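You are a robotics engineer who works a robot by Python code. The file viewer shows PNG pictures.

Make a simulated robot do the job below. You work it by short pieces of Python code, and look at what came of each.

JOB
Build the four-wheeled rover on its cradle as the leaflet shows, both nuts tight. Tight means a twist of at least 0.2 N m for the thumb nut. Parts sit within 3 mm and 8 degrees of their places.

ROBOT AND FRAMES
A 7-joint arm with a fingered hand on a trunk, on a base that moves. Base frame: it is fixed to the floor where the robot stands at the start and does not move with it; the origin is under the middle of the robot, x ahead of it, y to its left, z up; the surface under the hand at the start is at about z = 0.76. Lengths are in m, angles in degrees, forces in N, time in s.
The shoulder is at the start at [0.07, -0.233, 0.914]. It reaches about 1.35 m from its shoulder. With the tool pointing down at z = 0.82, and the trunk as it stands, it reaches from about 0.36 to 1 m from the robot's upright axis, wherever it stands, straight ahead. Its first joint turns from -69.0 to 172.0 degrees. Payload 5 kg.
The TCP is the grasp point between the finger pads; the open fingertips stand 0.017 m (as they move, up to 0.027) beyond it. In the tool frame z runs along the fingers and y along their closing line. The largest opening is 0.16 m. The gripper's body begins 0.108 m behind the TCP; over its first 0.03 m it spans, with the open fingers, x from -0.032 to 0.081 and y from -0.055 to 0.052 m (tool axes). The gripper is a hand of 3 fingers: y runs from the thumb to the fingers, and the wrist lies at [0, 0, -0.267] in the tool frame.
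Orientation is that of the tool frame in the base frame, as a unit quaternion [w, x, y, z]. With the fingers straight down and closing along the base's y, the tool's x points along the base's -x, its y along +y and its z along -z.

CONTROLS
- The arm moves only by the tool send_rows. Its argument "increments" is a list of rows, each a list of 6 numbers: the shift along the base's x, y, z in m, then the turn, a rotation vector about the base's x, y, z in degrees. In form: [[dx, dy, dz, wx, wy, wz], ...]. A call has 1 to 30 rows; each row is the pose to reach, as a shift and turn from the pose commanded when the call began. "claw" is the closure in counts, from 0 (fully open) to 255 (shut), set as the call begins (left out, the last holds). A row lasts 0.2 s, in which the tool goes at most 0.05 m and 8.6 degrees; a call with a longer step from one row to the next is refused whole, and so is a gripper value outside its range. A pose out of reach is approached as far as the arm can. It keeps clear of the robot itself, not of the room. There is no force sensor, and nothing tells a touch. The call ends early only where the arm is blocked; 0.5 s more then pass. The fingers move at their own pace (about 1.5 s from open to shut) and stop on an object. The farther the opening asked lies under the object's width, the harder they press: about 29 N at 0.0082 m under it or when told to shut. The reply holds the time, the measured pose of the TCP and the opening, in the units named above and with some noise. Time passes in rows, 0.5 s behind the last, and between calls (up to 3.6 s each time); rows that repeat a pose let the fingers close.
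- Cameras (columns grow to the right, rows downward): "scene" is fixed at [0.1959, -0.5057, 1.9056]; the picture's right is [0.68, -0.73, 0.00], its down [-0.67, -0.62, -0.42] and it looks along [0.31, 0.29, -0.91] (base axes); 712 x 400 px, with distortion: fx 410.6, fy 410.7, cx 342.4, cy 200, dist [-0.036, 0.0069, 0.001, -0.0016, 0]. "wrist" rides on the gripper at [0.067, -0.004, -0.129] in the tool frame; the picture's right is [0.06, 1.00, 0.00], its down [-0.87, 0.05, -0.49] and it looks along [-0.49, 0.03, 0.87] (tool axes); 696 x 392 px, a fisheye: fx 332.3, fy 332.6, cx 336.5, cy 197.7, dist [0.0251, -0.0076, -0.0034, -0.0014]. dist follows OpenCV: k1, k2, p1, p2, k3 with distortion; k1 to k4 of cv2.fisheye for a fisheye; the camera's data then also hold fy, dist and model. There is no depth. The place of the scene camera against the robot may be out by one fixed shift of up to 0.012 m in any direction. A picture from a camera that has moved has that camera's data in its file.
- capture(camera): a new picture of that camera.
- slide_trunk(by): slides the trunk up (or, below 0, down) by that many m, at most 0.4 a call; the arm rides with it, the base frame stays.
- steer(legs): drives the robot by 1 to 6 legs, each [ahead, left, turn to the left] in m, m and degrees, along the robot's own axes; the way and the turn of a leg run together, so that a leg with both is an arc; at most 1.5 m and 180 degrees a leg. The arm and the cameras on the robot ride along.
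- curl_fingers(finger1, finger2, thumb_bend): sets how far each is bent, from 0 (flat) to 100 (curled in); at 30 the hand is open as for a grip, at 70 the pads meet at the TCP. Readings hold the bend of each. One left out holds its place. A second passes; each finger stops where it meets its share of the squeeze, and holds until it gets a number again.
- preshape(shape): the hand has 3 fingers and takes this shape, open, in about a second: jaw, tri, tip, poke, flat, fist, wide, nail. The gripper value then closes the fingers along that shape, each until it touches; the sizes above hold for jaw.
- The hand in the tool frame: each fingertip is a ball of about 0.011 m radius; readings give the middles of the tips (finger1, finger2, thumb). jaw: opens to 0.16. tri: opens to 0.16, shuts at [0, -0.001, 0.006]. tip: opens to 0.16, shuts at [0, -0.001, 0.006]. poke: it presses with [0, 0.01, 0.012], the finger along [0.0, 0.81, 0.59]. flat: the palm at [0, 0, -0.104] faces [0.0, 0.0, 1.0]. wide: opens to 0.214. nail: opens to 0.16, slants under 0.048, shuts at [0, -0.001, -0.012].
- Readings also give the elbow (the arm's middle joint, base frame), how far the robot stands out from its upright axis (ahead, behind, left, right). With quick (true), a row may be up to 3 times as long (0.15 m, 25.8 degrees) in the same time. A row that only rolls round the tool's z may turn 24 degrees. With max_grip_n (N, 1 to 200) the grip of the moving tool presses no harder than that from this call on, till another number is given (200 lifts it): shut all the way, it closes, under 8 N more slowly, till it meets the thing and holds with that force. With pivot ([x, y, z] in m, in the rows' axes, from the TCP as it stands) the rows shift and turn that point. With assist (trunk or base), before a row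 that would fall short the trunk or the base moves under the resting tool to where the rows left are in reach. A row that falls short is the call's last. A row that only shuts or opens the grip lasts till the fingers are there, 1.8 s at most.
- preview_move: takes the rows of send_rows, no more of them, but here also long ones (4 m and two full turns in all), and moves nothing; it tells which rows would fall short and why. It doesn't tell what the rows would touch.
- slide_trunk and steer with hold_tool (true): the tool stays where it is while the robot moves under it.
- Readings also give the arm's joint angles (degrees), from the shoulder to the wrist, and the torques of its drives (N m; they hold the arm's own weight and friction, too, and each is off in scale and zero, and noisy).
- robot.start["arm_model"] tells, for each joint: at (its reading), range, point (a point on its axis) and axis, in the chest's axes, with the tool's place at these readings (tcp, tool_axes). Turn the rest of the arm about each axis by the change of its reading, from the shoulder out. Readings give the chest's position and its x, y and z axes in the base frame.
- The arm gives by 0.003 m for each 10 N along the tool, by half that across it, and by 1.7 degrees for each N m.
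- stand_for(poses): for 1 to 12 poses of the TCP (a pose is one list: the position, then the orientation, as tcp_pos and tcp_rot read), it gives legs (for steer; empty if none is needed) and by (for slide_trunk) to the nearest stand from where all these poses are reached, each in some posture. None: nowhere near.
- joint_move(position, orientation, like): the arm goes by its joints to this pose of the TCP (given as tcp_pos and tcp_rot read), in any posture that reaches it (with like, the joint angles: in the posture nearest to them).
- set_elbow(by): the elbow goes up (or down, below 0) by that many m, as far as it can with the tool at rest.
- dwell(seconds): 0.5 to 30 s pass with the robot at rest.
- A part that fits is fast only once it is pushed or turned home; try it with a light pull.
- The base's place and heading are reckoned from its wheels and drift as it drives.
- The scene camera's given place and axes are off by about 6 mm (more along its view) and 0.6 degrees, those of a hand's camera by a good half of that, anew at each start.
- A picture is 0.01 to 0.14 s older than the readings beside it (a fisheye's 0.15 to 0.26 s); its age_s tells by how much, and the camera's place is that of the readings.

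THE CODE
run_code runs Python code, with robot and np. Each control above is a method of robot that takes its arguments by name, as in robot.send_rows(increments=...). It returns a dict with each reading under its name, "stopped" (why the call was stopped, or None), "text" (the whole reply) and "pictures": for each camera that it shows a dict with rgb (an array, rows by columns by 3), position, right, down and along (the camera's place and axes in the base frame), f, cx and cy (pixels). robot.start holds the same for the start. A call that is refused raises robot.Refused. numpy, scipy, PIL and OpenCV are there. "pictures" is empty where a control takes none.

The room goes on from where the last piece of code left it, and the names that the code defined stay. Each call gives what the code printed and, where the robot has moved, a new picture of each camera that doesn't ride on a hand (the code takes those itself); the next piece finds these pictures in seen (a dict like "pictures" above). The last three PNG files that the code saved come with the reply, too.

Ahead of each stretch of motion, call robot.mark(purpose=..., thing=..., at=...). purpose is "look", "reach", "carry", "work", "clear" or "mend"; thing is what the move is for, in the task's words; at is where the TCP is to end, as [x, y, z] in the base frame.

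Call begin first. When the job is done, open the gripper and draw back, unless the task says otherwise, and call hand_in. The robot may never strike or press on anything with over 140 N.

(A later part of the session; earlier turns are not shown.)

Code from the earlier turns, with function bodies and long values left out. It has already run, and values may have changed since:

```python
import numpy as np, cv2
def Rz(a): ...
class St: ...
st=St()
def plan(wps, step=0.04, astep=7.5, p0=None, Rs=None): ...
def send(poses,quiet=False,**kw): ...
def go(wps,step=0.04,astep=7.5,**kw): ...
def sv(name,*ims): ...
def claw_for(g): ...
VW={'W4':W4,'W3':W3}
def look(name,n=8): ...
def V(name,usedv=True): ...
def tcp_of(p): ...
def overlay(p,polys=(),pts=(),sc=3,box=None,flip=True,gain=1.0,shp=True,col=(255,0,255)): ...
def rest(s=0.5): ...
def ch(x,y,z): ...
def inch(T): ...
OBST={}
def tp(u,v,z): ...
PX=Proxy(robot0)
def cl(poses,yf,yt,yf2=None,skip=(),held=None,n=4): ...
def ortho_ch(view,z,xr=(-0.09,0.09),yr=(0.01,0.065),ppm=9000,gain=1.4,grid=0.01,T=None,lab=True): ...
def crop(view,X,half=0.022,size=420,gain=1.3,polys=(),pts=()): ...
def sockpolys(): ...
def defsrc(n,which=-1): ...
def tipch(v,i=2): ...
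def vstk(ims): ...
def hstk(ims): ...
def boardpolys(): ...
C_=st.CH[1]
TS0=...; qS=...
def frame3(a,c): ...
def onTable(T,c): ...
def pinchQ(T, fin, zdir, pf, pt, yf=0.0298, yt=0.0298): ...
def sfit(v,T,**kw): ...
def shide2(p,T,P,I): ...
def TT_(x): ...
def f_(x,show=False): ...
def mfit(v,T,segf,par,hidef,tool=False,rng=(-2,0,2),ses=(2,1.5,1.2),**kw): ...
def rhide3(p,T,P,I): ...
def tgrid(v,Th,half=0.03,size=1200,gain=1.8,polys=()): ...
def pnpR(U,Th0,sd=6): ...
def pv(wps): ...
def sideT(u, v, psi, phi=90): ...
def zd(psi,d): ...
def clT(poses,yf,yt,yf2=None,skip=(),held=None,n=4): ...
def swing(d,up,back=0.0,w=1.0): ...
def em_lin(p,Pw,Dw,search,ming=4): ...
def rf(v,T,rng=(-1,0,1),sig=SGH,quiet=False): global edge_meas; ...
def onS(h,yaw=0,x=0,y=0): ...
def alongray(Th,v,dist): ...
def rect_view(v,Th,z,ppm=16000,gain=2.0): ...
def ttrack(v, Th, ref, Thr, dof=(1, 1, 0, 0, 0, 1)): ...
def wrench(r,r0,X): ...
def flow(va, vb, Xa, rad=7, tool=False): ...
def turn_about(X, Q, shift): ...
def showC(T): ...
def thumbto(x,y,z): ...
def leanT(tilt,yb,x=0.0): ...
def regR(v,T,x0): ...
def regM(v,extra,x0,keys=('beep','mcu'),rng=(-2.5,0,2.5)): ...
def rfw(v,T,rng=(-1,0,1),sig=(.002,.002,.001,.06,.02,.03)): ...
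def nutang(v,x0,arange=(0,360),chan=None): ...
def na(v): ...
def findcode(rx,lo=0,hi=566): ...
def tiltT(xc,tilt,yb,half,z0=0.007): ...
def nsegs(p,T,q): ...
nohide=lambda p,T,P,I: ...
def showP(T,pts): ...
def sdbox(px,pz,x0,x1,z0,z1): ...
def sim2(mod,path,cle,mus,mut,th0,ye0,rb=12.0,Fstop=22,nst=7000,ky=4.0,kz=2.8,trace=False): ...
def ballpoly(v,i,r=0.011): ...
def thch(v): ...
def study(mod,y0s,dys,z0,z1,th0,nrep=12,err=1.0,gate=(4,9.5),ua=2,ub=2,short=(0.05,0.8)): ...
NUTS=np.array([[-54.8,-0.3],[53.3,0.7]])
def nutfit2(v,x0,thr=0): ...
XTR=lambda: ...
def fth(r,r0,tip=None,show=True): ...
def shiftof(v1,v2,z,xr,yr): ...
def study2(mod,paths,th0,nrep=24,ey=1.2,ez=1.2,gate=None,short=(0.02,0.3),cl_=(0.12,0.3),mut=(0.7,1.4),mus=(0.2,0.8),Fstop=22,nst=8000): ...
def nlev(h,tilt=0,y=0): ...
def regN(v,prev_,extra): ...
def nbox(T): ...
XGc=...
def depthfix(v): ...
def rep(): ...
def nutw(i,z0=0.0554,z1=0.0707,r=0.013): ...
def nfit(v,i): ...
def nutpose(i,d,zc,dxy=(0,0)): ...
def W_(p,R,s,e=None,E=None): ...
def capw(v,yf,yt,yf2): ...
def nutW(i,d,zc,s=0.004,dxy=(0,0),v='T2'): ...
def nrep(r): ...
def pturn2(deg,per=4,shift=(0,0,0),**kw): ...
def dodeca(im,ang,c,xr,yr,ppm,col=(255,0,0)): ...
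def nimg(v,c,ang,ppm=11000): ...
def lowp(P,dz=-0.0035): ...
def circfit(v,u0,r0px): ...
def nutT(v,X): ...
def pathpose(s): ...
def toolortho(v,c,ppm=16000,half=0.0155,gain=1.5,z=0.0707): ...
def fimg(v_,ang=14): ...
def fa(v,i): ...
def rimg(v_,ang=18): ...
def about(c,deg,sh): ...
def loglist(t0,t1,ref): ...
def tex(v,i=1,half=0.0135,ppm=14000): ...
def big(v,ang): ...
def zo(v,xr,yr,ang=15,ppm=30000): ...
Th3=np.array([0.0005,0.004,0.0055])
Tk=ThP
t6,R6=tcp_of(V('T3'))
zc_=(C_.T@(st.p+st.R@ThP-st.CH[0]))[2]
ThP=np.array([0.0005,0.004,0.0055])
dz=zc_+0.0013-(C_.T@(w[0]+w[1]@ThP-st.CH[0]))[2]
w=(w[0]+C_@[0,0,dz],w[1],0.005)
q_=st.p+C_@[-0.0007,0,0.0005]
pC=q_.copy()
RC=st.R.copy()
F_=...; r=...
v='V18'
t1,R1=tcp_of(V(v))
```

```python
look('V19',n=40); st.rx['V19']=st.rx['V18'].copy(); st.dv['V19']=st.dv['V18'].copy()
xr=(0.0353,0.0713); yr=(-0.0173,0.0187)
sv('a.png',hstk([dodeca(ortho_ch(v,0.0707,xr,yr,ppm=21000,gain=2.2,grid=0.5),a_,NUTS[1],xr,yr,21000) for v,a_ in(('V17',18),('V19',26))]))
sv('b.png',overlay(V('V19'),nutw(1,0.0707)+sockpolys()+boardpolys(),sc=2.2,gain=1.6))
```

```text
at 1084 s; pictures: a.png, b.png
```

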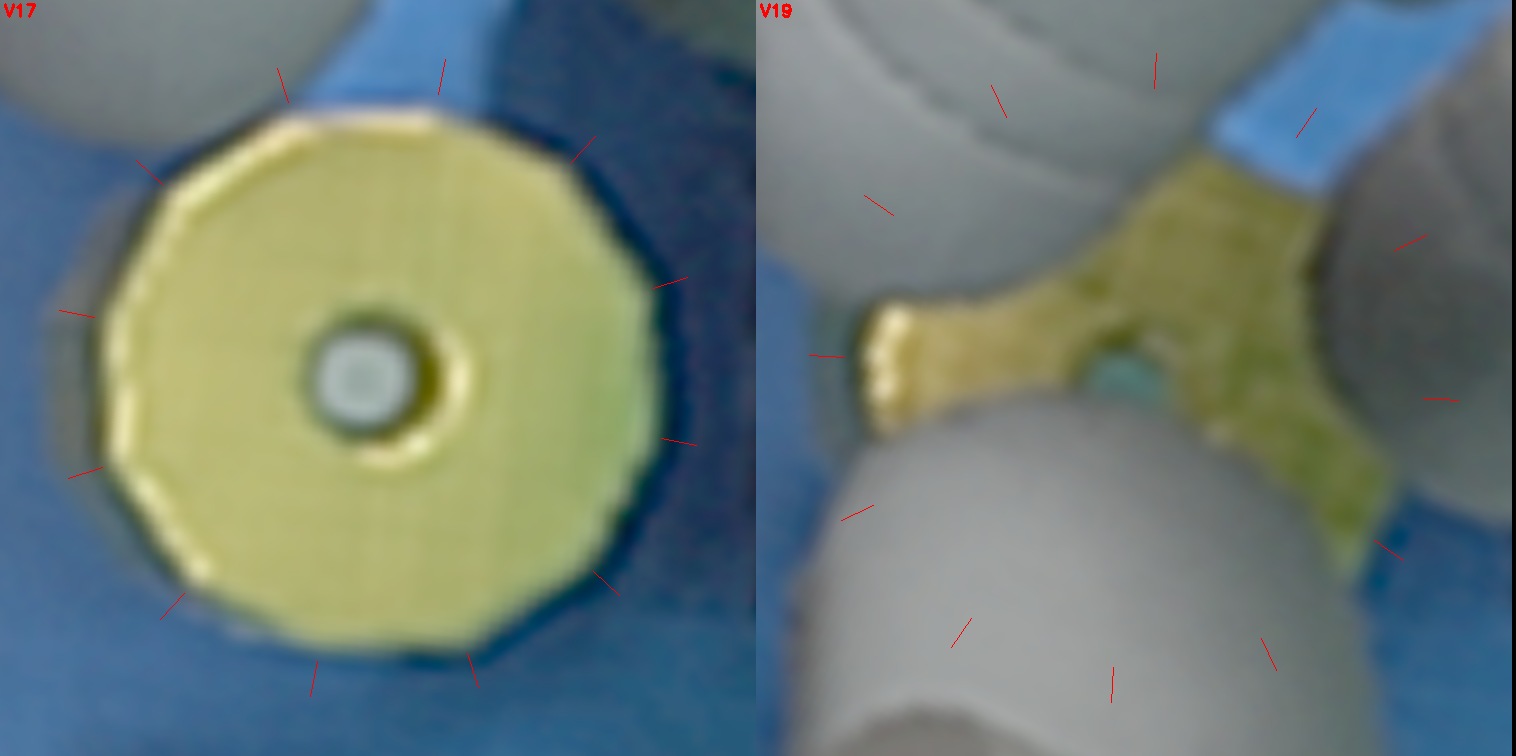

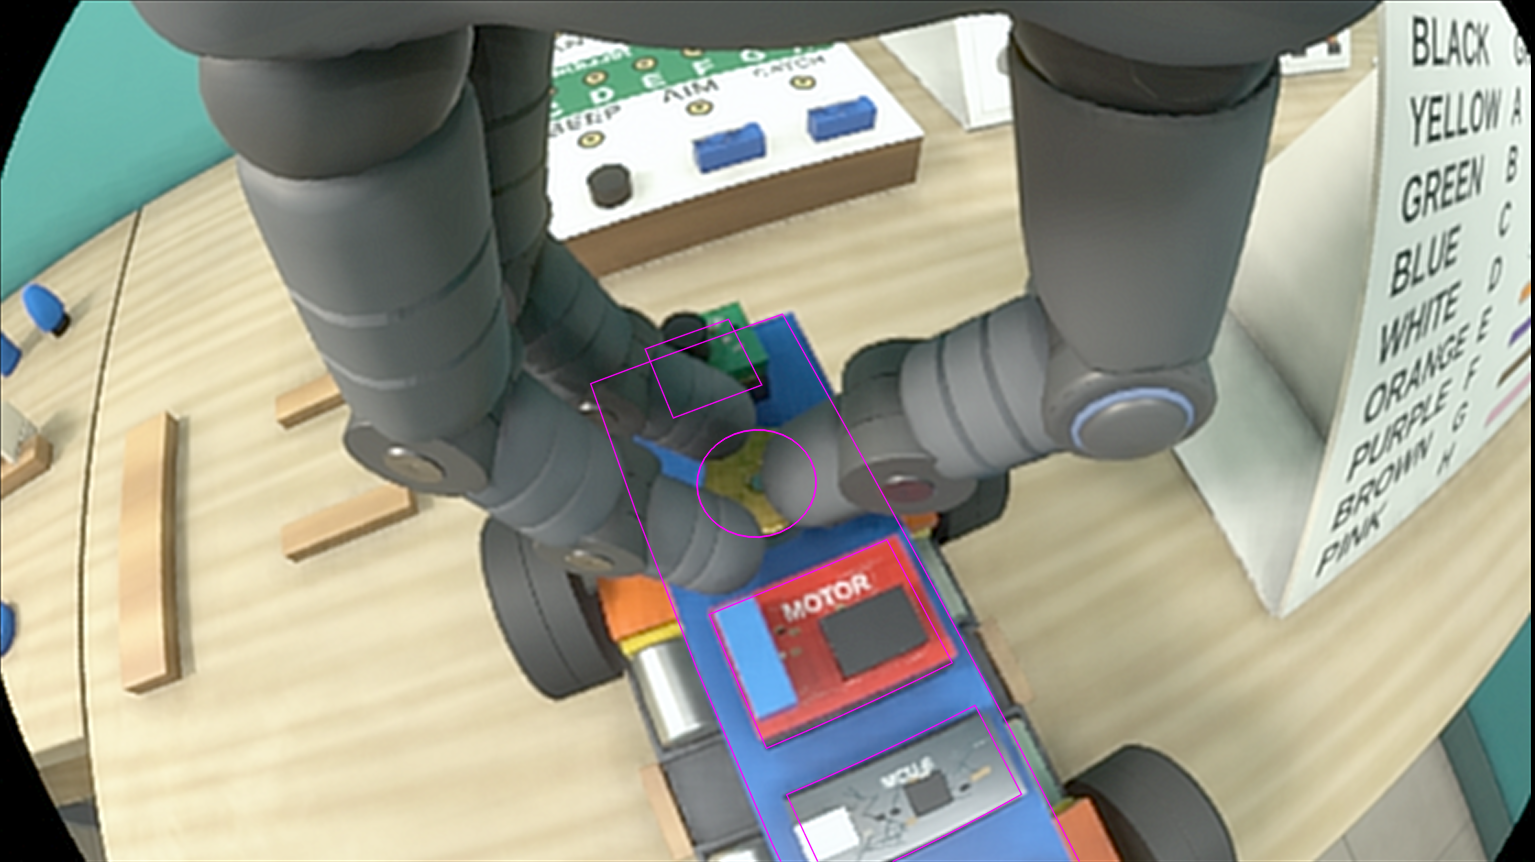

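```python
def linkgap(t,R,yf2,zf2,ang):
    # finger 2's distal link as a capsule, against the buzzer's top rim and the green slab's top edge
    tip=np.array([-0.015,yf2,zf2]); dip=tip+0.026*np.array([0,np.sin(np.radians(ang)),-np.cos(np.radians(ang))])
    S=np.linspace(tip,dip,20)@R.T+t; S=(S-st.CH[0])@C_*1000; S[:,2]-=2.5
    A=np.linspace(0,2*np.pi,60); B=np.concatenate([np.c_[90.7+6*np.cos(A),5.1+6*np.sin(A),np.full(60,z)] for z in(72,75,77.6)])
    G=np.concatenate([np.c_[np.full(25,82.),np.linspace(-12,12,25),np.full(25,z)] for z in(66,68.9)])
    return [round(float(np.linalg.norm(S[:,None]-X[None],axis=2).min()-10.5),1) for X in(B,G)]
for v,y,z in(('T3',0.0173,0.0043),('T5',0.0162,0.006),('T16',0.013,0.006),('V6',0.013,0.0059),('V10',0.0046,0.003),('V19',0.0166,0.0053)):
    t,R=tcp_of(V(v)); print(v,[linkgap(t,R,y,z,a) for a in(45,60)])
t,R=tcp_of(V('V19')); c=ch(0.0533,0.0007,0.07)
for d in(-4,-7,-10,-14):
    Q=Rz(d); print(d,[linkgap(c+Q@(t-c),Q@R,0.0166,0.0053,a) for a in(45,60)])
```

```text
T3 [[2.0, -0.3], [2.0, -1.0]]
T5 [[1.8, 0.1], [1.8, -1.1]]
T16 [[-0.5, 1.7], [-2.6, 1.5]]
V6 [[0.0, -1.4], [0.0, -3.4]]
V10 [[6.6, 7.8], [4.5, 7.8]]
V19 [[1.1, 0.2], [1.0, -1.0]]
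-4 [[-0.2, -0.2], [-0.5, -1.5]]
-7 [[-1.1, -0.4], [-1.8, -1.9]]
-10 [[-1.9, -0.6], [-3.1, -2.2]]
-14 [[-2.9, -0.8], [-4.8, -2.5]]
at 1084 s; pictures: none, as the robot has not moved
```

```python
PX.mark(purpose='clear',thing='rear thumb nut',at=nutpose(1,-10,82)[0].tolist())
c=st.p+st.R@ThP
r=send([about(c,0,(-1.2,0,4)),about(c,0,(-1.2,0,9)),about(c,0,(-1.2,0,14))],claw=claw_for(0.019),quiet=True); F_=nrep(r)
look('V20',n=12); regN('V20','V18',XTR()); print(nfit('V20',1))
r=go([(pC+C_@[0,0,0.011],RC,0.01)],astep=8.4,claw=claw_for(0.026),quiet=True); F_=nrep(r)
look('V21',n=20); regN('V21','V17',XTR()); t1,R1=tcp_of(V('V21')); print(inch((t1+R1@ThP,R1)),nfit('V21',1))
sv('a.png',hstk([rimg(v_) for v_ in ('V17','V19','V20','V21')]))
sv('b.png',hstk([crop(v_,ch(0.055,0.003,0.068),0.05,750,gain=2.0) for v_ in('V3','V21')]))
```

```text
F [ 0.1  0.5 -0.8] tw 0.05 J7 87.7 [[21.0, 6.0], [21.0, 5.0], [-23.0, 5.0]] [-3.1  1.1 14.3]
 reg V20 [-4.9 -0.5 -2.4] 1.5 [None, ([53.3, 0.7], 17.5, 115)]
([53.3, 0.7], 13.01, 17.5, 115)
 F [ 0.2  0.4 -0.4] tw 0.08 J7 67.2 [[23.0, 6.0], [22.0, 6.0], [-24.0, 4.0]] [-0.6  0.6 10.9]
 reg V21 [-2.7  0.9 -2.7] 1.08 [None, ([53.3, 0.7], 17.5, 156)]
(array([52.4,  1.9, 80.6]), array([-1.7996e+02, -2.0000e-02,  1.7124e+02])) ([53.3, 0.7], 12.86, 17.6, 156)
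at 1086 s; pictures: scene, a.png, b.png
```

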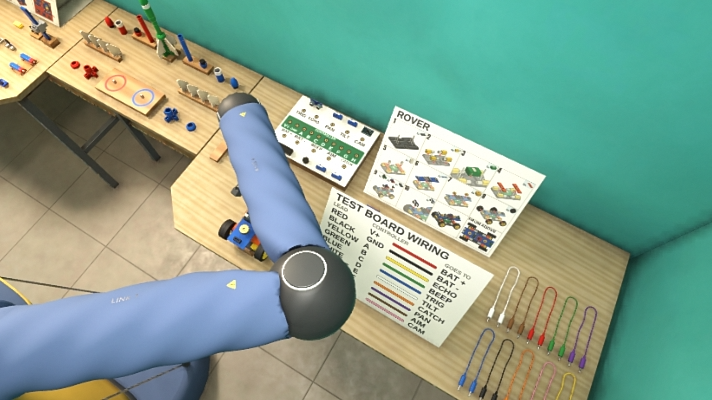

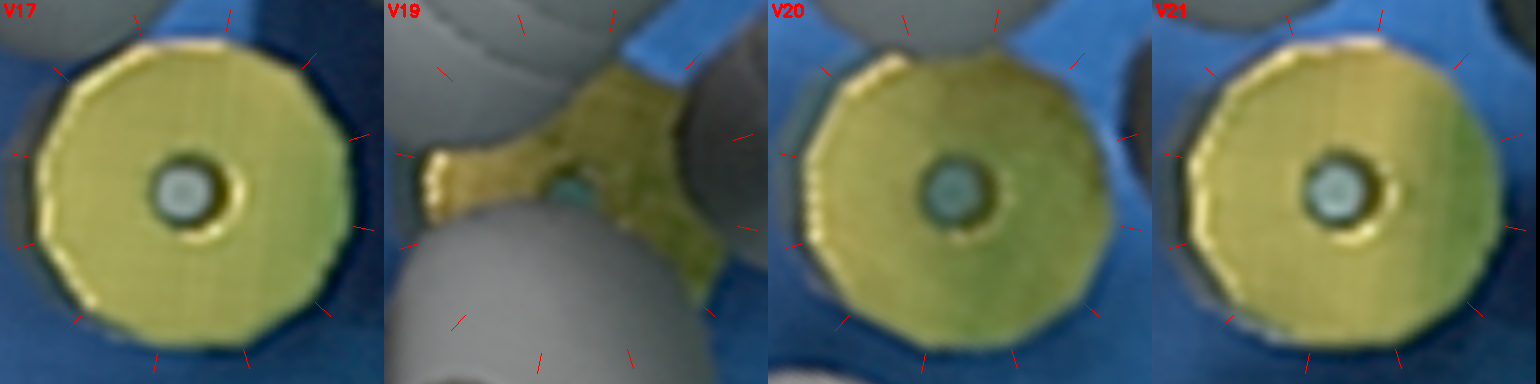

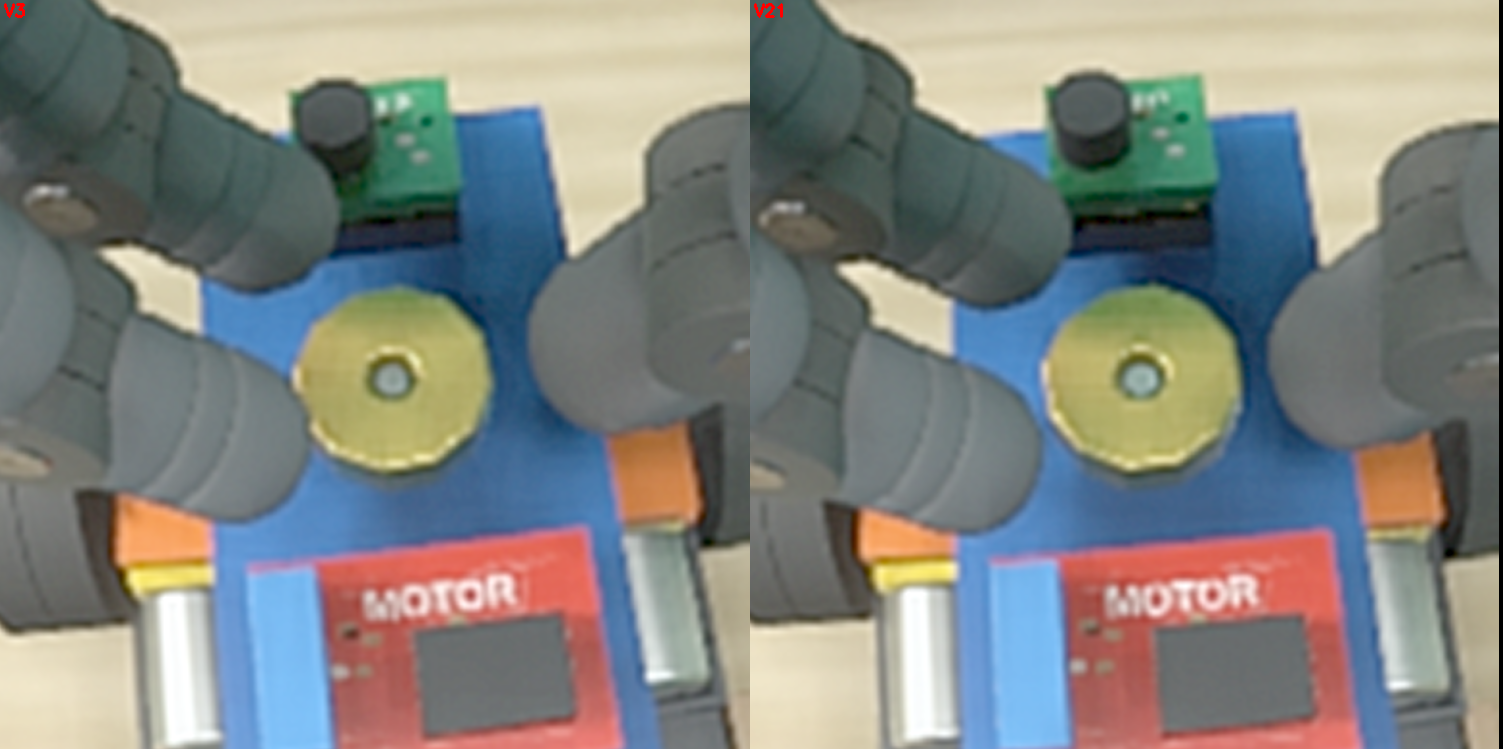

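```python
xr=(0.0353,0.0713); yr=(-0.0173,0.0187)
def zz_(v,a_): return dodeca(ortho_ch(v,0.0707,xr,yr,ppm=10400,gain=2.0,grid=0.5),a_,NUTS[1],xr,yr,10400)[:370,:370]
sv('a.png',vstk([hstk([zz_(v,17) for v in row]) for row in(('T2','T3','T4','T5'),('T8','T9','T10','T11'),('T14','T15','T16','T18'))]))
```

```text
at 1086 s; pictures: a.png
```

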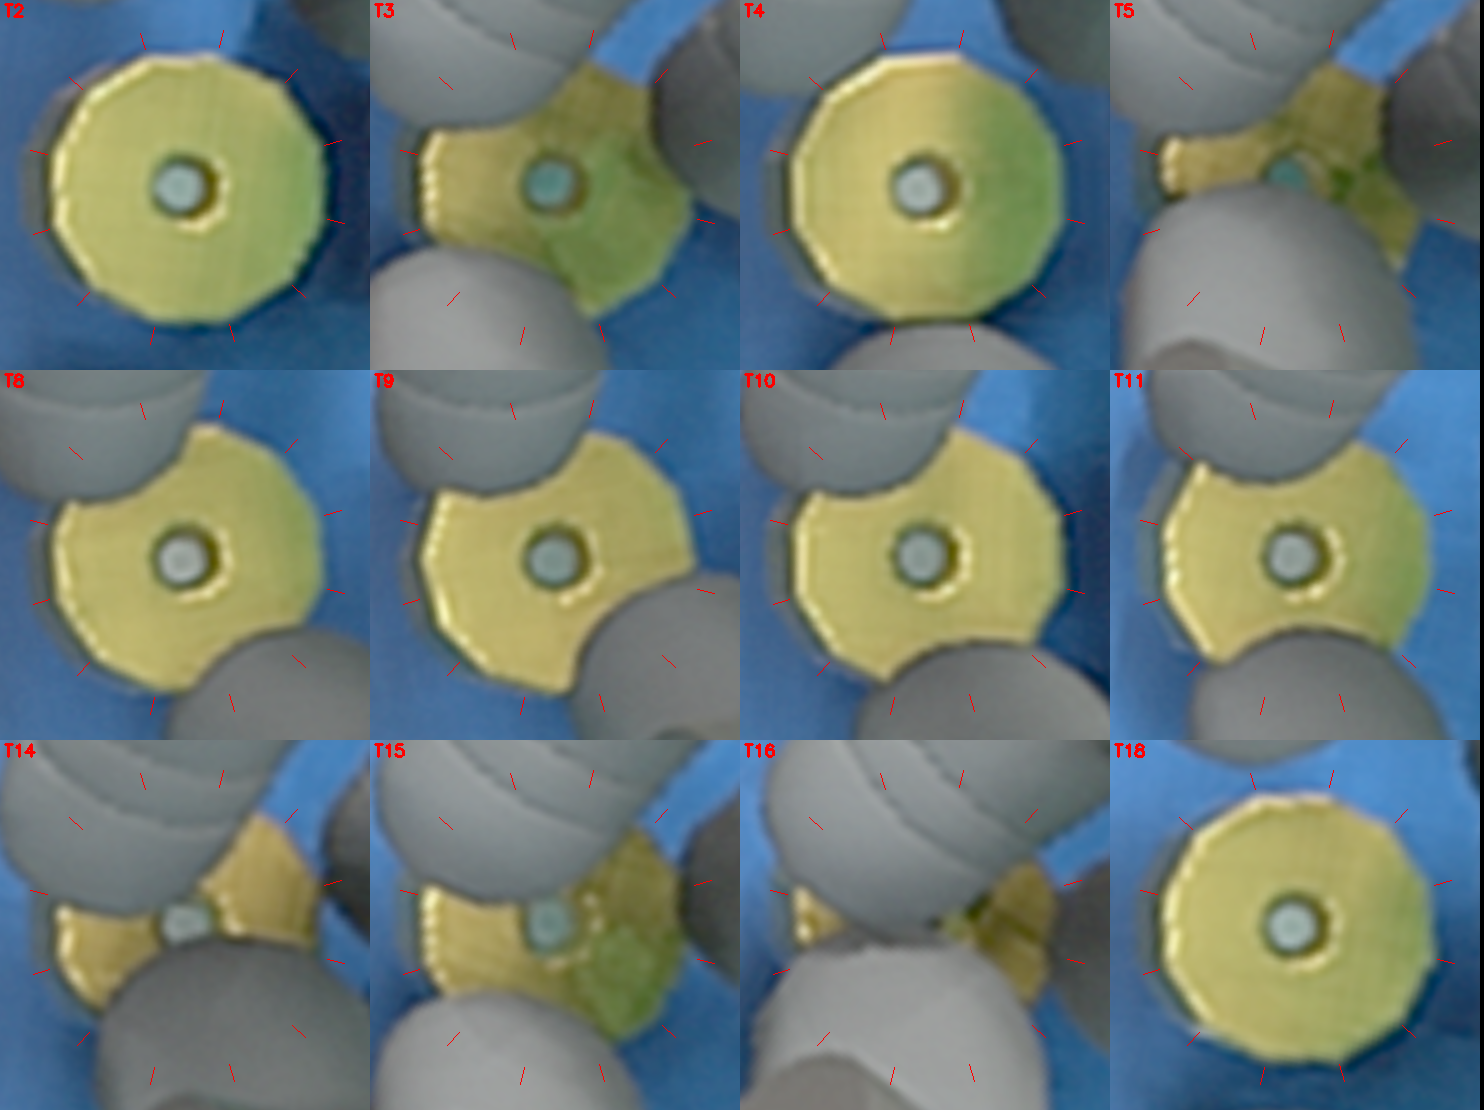

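```python
def zn(v,i,a_=18):
    c=NUTS[i]/1000; xr=(c[0]-0.018,c[0]+0.018); yr=(c[1]-0.018,c[1]+0.018)
    return dodeca(ortho_ch(v,0.0707,xr,yr,ppm=8400,gain=2.0,grid=0.5),a_,NUTS[i],xr,yr,8400)[:300,:300]
rows=[[('M33',1),('M34',1),('M35',1),('M36',1),('M37',1)],[('N18',0),('N19',0),('N20',0),('N21',0),('N22',0)],[('U2',0),('U3',0),('U4',0),('U5',0),('U6',0)],[('U7',0),('U8',0),('U9',0),('U10',0),('U26',0)]]
sv('a.png',vstk([hstk([zn(v,i) for v,i in row]) for row in rows]))
```

```text
at 1086 s; pictures: a.png
```

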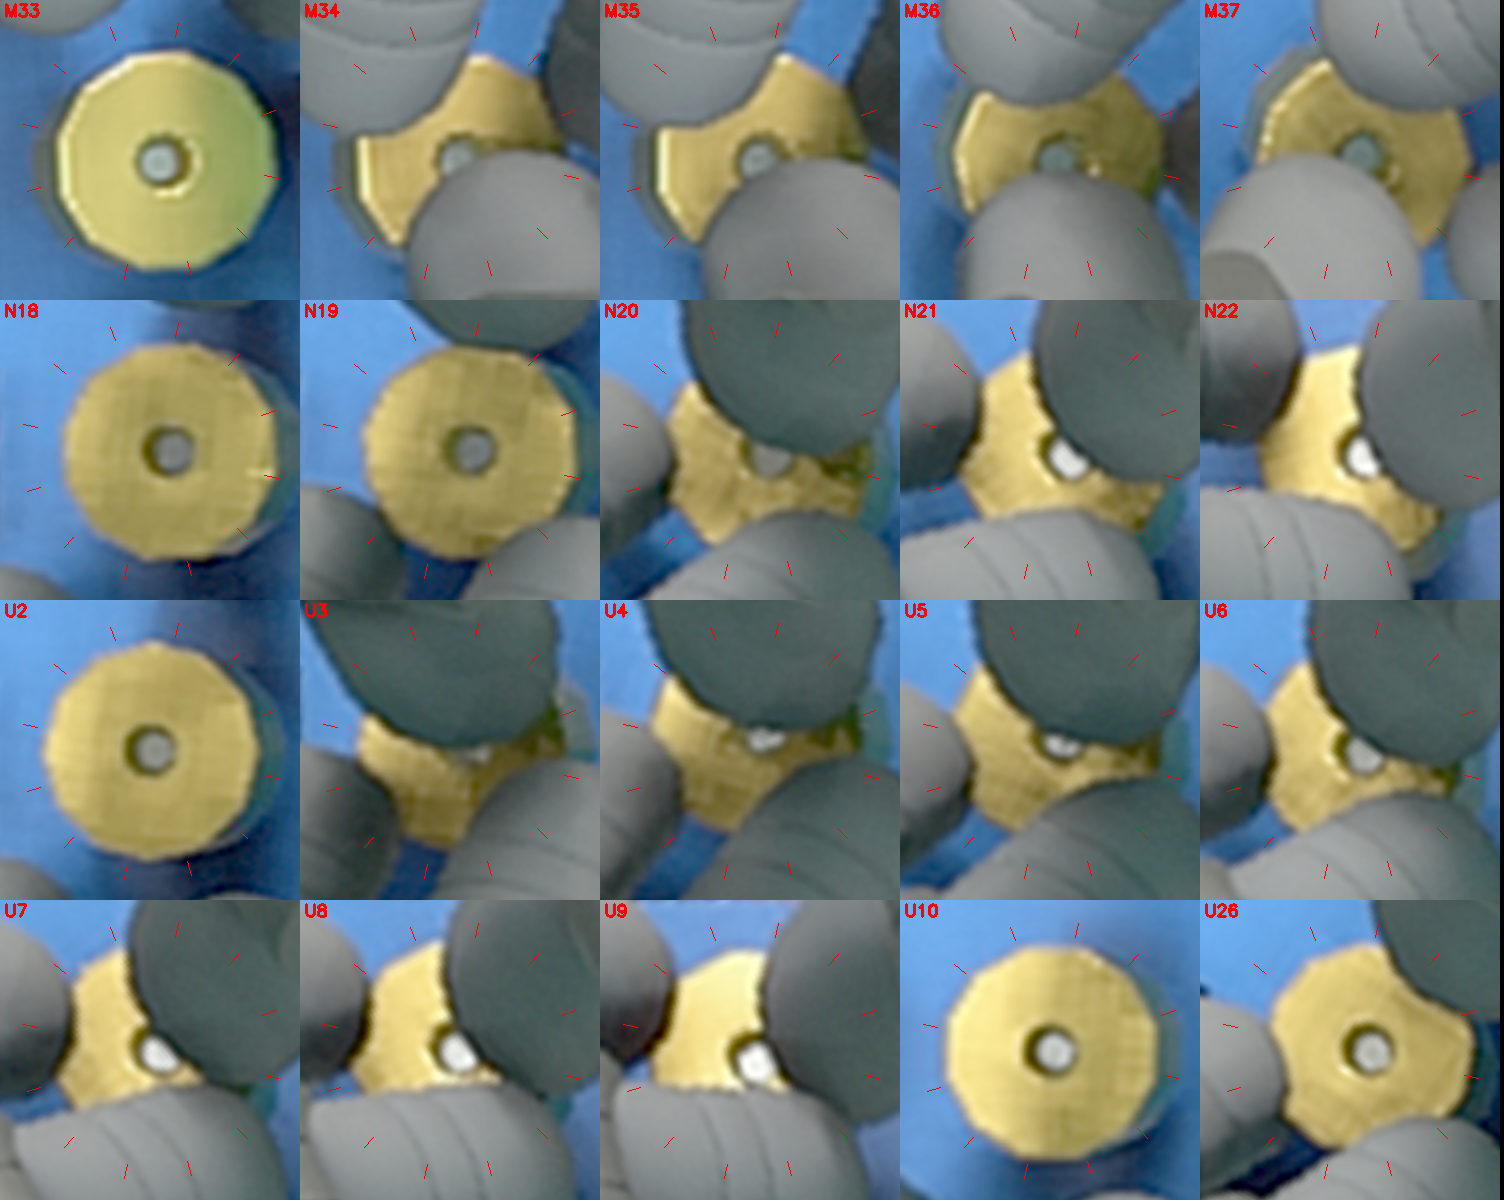

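```python
PX.mark(purpose='reach',thing='rear thumb nut, three-finger rim grip',at=nutpose(1,-9,69.5)[0].tolist())
pC2=pC+C_@[0.0005,-0.0004,-0.0003]
r=go([(pC2+C_@[0,0,0.004],RC,0.007),(pC2,RC,0.002)],quiet=True); F_=nrep(r); rfree=r
look('V22',n=6)
PX.mark(purpose='work',thing='tighten the rear thumb nut',at=st.p.tolist())
ok=F_[2]>-3
if ok:
    r=send([(pC2,RC)]*2,claw=claw_for(0.008),quiet=True); F_=nrep(r); print(r['finger_gap'],r['bend'])
    look('V23',n=3)
    if np.hypot(F_[0],F_[1])<8:
        r=pturn2(-21,22,shift=(-1.2,0,-3.8),quick=True); F_=nrep(r); print('    ',r['finger_gap'])
    look('V24',n=6)
    PX.mark(purpose='clear',thing='rear thumb nut',at=nutpose(1,-10,82)[0].tolist())
    c=st.p+st.R@ThP
    r=send([about(c,1,(-0.8,0,4)),about(c,6,(-0.8,0,10)),about(c,14,(0,0,14)),about(c,21,(1,0,16))],claw=claw_for(0.019),quiet=True); F_=nrep(r)
    look('V25',n=16)
    for v,pv_ in(('V22','V17'),('V23','V17'),('V24','V18'),('V25','V21')):
        regN(v,pv_,XTR()); t1,R1=tcp_of(V(v)); print('  ',inch((t1+R1@ThP,R1))[0],nfit(v,1))
    sv('a.png',hstk([zz_(v_,17.5) for v_ in ('V22','V23','V24','V25')]))
    sv('b.png',hstk([crop(v_,ch(0.055,0.003,0.068),0.05,750,gain=2.0) for v_ in('V24','V25')]))
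```

```text
F [ 0.3  0.2 -0.2] tw 0.02 J7 66.8 [[23.0, 6.0], [22.0, 6.0], [-24.0, 4.0]] [-1.9 -1.6  1.5]
 F [ 0.3  3.  -4.3] tw -0.01 J7 66.7 [[14.0, 5.0], [14.0, 5.0], [-14.0, 3.0]] [2.  0.3 0.1]
0.0107 [69.0, 69.0, 68.0]
 F [  1.2   4.  -14.4] tw -0.04 J7 87.2 [[15.0, 6.0], [17.0, 6.0], [-14.0, 3.0]] [-1.1  1.3 -0.3]
     0.011
 F [0.1 0.  0.3] tw 0.05 J7 66.7 [[20.0, 6.0], [20.0, 7.0], [-21.0, 5.0]] [ 0.1  0.1 10.5]
 reg V22 [-4.7 -0.2 -0.5] 1.09 [None, ([53.3, 0.7], 17.0, 116)]
   [52.9 -0.5 69.8] ([53.3, 0.7], 12.94, 17.0, 116)
 reg V23 [-2.4 -1.3 -3. ] 0.95 [None, None]
   [53.4 -0.6 70.1] None
 reg V24 [-5.2 -2.4 -1.5] 2.23 [None, None]
   [50.5 -1.2 70.5] None
 reg V25 [-4.1 -1.7 -6. ] 0.98 [None, ([53.3, 0.7], 19.2, 82)]
   [52.6 -0.4 77.8] ([53.3, 0.7], 12.81, 19.2, 82)
at 1091 s; pictures: scene, a.png, b.png
```

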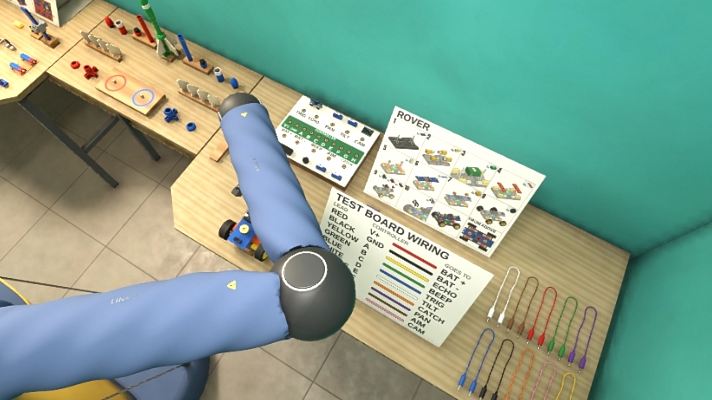

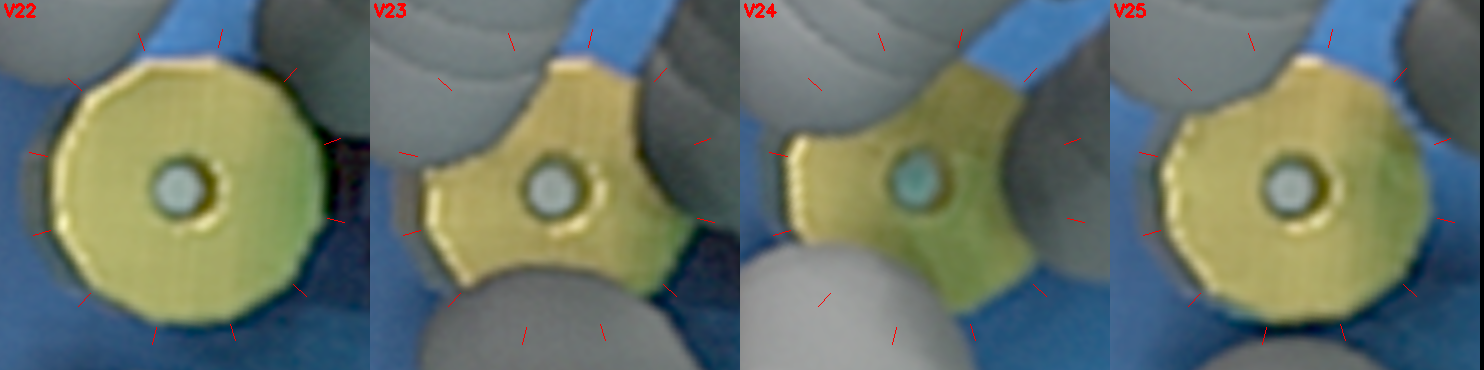

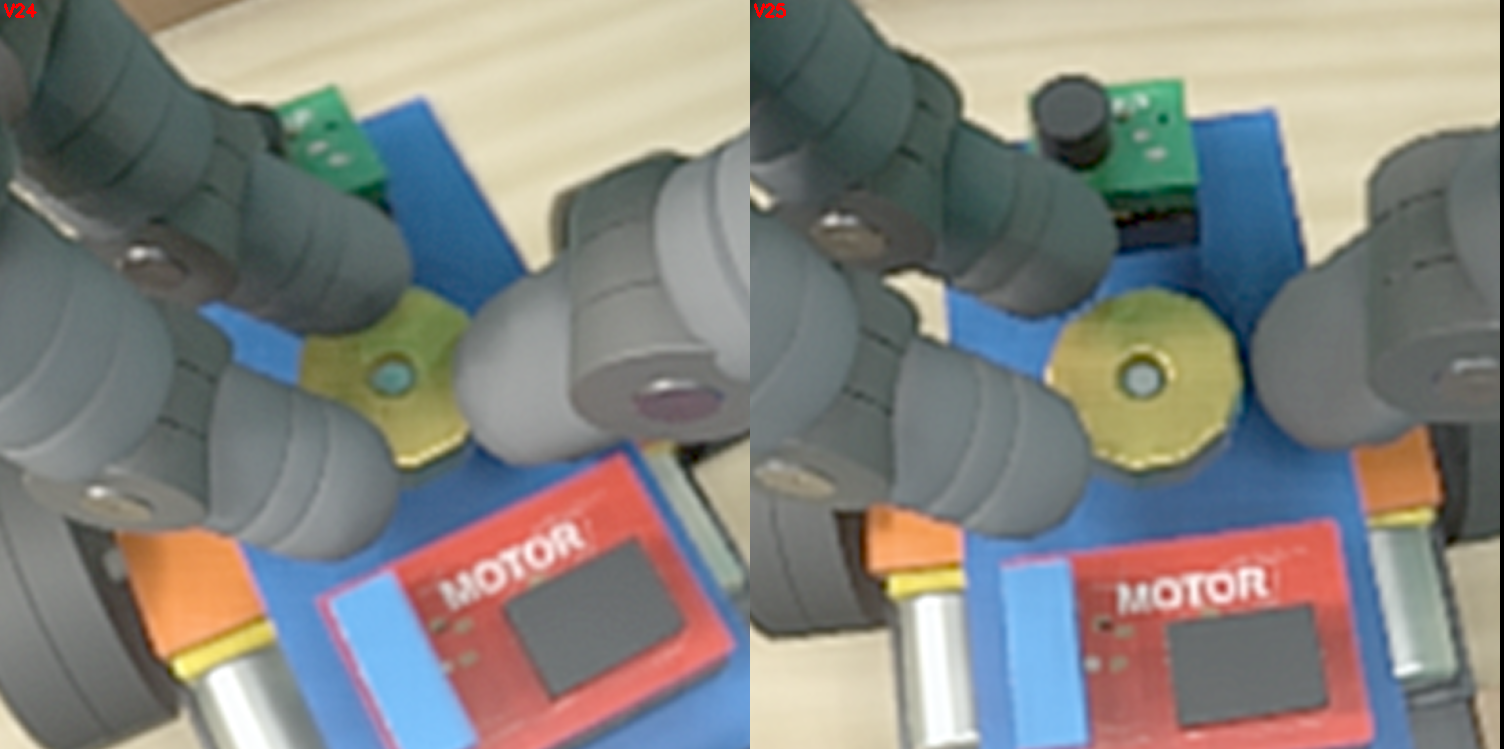

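```python
sv('a.png',hstk([ortho_ch(v,0.0689,(0.074,0.100),(-0.016,0.016),ppm=11500,gain=2.2,grid=0.005) for v in('V3','V16','V21','V22','V25')]))
sv('b.png',hstk([crop(v,XGc,0.02,500,gain=2.4) for v in('V3','V21','V25')]))
```

```text
at 1091 s; pictures: a.png, b.png
```

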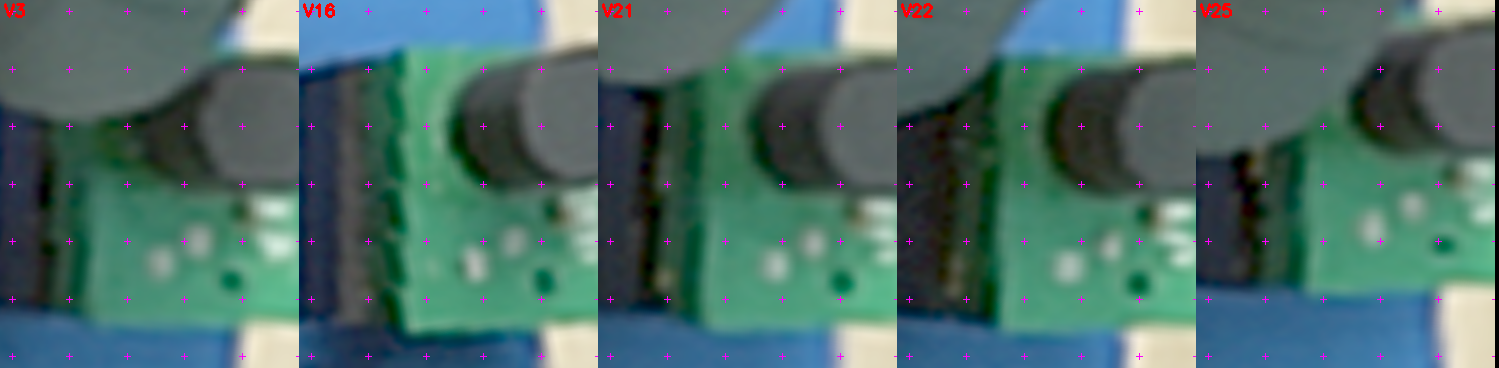

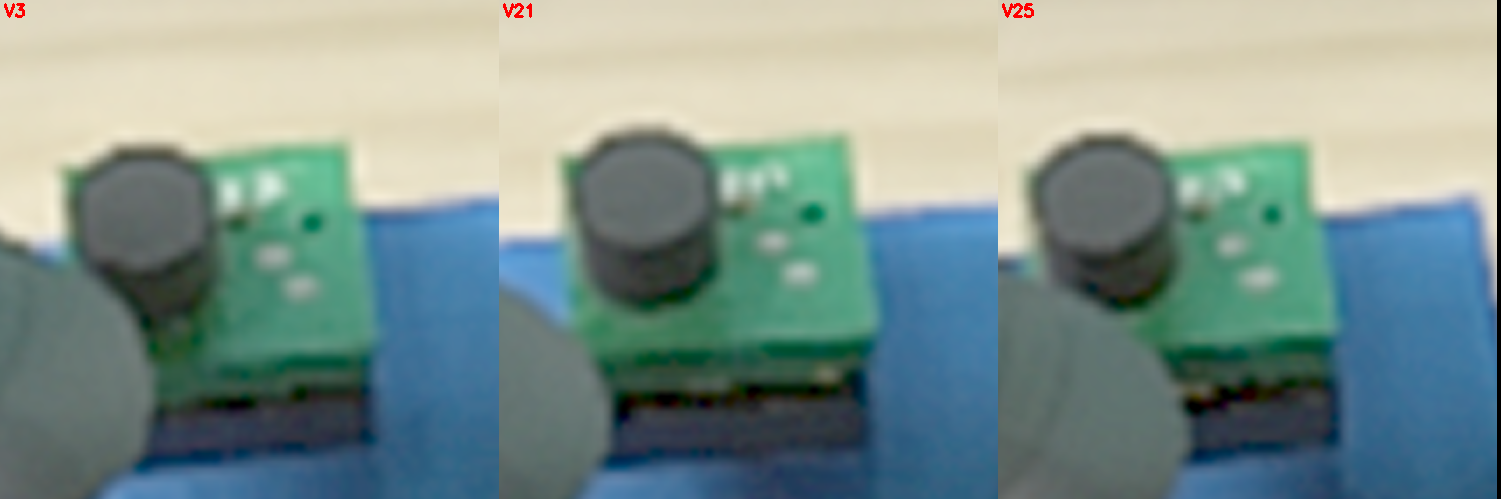

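```python
PX.mark(purpose='reach',thing='ultrasonic sensor',at=tp(0.556,-0.3603,0.80).tolist())
a1=nutW(1,-5,96,0.015,v='V3'); a2=nutW(1,75,112,0.02,dxy=(-30,0),v='V3')
r=go([a1,a2],astep=8.4,claw=claw_for(0.045),quiet=True); r=rest(); print(r['joint angles'])
look('V26',n=24); regN('V26','V21',XTR()); print(nfit('V26',0),nfit('V26',1))
sv('a.png',overlay(V('V26'),nutw(0,0.0707)+nutw(1,0.0707)+sockpolys()+boardpolys(),sc=2.2,gain=1.5))
sv('b.png',hstk([zn('V26',0,4),zn('V26',1,17.5)]))
```

```text
[100.8, 54.7, -115.2, 116.8, -73.0, -1.3, -13.5]
 reg V26 [-4.   0.2 -1.1] 0.1 [([-54.5, -0.1], 12.2, 141), ([53.0, 0.5], 16.9, 116)]
([-54.5, -0.1], 12.62, 12.1, 141) ([53.0, 0.5], 12.6, 17.0, 116)
at 1094 s; pictures: scene, a.png, b.png
```

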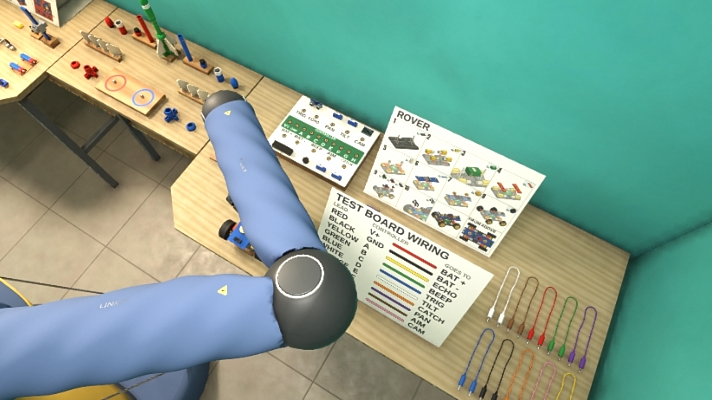

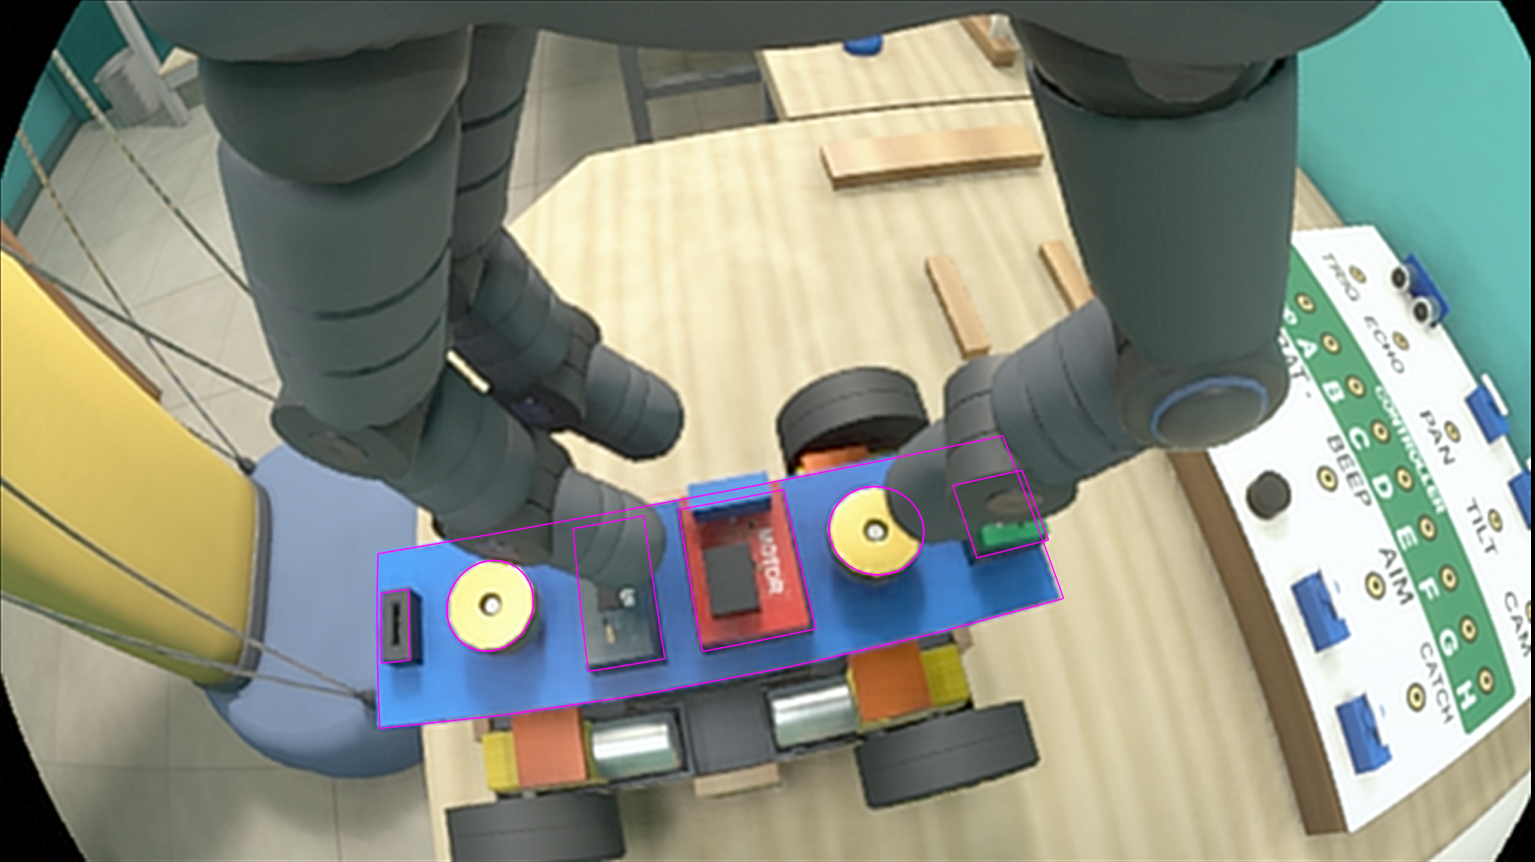

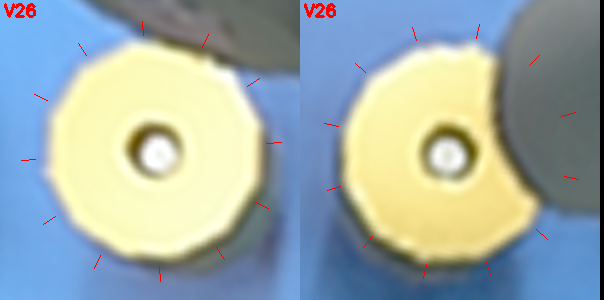

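```python
for n in ['ssegs','shide','swire','sfit','senspts','genfit','tool_for','part_now','intool','inch','regb','tp']:
    try: print(defsrc(n))
    except Exception as e: print(n,'ERR',e)
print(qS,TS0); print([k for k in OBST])
print(findcode('sfit\\(',0,760))
```

```text
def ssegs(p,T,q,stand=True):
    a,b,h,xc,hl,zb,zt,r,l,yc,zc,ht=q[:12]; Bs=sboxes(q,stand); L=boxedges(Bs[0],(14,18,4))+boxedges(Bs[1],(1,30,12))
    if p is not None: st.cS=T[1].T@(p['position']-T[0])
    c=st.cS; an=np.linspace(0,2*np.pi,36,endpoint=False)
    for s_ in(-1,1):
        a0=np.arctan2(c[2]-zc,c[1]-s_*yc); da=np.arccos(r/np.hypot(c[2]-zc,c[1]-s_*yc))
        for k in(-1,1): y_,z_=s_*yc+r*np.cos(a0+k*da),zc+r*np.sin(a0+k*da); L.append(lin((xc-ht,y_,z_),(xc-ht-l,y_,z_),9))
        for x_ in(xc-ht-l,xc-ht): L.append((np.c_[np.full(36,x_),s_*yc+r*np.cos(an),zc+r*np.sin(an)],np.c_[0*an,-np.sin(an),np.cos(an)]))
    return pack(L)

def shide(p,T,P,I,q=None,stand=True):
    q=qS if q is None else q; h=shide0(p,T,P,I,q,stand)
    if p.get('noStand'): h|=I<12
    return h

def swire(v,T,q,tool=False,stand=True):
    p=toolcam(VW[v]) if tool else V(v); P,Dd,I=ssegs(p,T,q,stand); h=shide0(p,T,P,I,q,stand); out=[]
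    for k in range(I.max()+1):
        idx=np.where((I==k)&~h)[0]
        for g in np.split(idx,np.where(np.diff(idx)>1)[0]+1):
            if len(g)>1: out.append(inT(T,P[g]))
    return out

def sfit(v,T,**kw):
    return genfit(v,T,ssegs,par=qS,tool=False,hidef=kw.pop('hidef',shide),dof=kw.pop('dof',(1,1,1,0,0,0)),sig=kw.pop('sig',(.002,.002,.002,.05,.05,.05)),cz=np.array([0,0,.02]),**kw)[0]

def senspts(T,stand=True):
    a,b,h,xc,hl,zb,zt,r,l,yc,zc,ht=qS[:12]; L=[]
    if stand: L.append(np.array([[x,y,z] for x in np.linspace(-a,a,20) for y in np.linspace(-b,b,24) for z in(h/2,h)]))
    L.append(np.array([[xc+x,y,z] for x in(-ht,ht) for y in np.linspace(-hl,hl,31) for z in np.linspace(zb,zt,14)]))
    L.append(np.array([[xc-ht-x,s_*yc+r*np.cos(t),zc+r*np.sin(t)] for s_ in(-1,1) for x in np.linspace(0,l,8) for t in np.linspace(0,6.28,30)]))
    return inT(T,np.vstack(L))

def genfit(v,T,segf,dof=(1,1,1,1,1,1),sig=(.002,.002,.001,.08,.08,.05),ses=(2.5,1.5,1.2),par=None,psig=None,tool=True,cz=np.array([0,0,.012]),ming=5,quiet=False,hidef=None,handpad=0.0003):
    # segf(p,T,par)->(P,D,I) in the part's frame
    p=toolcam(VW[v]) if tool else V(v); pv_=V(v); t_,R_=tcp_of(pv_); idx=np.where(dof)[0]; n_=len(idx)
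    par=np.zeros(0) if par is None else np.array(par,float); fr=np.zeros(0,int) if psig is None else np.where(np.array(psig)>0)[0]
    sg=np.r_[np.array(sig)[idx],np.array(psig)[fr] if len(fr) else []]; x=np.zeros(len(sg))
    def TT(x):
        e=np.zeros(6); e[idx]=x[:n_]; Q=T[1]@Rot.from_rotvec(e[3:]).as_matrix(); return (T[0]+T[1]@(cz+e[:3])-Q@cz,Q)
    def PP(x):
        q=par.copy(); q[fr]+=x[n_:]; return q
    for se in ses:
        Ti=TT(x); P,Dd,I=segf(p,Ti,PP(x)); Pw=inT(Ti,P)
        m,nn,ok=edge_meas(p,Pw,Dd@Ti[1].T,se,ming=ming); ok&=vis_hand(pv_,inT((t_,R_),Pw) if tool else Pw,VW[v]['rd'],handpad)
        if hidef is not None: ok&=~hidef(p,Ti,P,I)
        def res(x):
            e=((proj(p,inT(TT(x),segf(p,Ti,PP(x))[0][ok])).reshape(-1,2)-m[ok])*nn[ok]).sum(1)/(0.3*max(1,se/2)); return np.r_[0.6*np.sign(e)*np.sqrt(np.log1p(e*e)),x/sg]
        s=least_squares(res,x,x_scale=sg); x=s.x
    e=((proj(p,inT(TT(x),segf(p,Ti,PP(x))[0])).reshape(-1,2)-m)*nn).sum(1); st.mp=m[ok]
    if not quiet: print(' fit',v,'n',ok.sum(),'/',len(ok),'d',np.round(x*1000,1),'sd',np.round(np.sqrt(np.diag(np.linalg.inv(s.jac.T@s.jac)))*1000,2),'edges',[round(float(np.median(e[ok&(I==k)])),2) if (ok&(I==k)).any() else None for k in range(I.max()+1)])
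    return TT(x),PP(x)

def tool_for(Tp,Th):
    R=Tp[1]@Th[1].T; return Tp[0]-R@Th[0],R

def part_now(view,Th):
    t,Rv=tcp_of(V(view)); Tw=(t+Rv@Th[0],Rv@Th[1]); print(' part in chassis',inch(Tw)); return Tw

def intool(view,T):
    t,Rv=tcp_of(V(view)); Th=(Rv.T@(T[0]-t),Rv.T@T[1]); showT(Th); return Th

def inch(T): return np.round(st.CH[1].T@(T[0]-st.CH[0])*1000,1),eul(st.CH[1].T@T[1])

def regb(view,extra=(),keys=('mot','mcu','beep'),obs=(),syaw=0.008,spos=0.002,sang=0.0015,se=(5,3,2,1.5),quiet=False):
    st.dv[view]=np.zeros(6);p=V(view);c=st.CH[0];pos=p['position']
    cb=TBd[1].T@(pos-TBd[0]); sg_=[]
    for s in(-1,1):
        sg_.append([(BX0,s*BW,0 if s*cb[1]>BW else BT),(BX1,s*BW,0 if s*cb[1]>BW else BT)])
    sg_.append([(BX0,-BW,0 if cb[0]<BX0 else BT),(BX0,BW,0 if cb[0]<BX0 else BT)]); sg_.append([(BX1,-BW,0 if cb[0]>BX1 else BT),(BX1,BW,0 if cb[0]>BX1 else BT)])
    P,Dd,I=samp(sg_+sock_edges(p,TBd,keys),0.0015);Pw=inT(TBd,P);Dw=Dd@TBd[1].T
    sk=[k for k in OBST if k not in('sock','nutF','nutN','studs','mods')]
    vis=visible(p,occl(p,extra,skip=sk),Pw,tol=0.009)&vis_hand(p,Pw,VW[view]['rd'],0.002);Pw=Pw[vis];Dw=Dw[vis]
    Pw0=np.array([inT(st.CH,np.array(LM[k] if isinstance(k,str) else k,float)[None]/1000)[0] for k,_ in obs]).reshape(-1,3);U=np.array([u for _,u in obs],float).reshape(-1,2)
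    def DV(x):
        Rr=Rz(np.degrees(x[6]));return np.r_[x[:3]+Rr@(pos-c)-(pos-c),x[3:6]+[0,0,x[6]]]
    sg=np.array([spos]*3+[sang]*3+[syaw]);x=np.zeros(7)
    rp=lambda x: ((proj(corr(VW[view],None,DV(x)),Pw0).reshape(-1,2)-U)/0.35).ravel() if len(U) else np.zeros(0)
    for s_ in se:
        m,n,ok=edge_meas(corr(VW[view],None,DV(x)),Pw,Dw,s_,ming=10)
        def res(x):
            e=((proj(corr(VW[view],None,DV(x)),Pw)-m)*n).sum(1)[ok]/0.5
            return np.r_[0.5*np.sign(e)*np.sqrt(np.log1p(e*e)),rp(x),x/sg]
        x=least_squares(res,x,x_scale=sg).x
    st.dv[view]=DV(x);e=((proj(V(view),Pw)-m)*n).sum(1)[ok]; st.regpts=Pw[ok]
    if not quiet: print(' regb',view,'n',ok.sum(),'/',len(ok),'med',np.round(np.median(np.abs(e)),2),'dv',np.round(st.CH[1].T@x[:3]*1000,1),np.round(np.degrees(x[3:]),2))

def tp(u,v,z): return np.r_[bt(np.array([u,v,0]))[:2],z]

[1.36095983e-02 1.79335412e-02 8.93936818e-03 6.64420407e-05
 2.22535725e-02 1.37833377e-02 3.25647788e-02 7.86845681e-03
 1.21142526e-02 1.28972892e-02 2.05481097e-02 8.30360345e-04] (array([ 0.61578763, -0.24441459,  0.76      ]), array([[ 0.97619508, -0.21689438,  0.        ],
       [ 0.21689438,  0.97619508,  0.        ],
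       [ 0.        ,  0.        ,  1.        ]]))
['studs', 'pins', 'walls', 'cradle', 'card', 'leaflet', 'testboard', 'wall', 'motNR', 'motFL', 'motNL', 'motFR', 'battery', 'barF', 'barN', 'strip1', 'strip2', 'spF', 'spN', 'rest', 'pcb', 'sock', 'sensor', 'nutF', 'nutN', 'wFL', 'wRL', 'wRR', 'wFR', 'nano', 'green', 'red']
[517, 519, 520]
at 1094 s; pictures: none, as the robot has not moved
```

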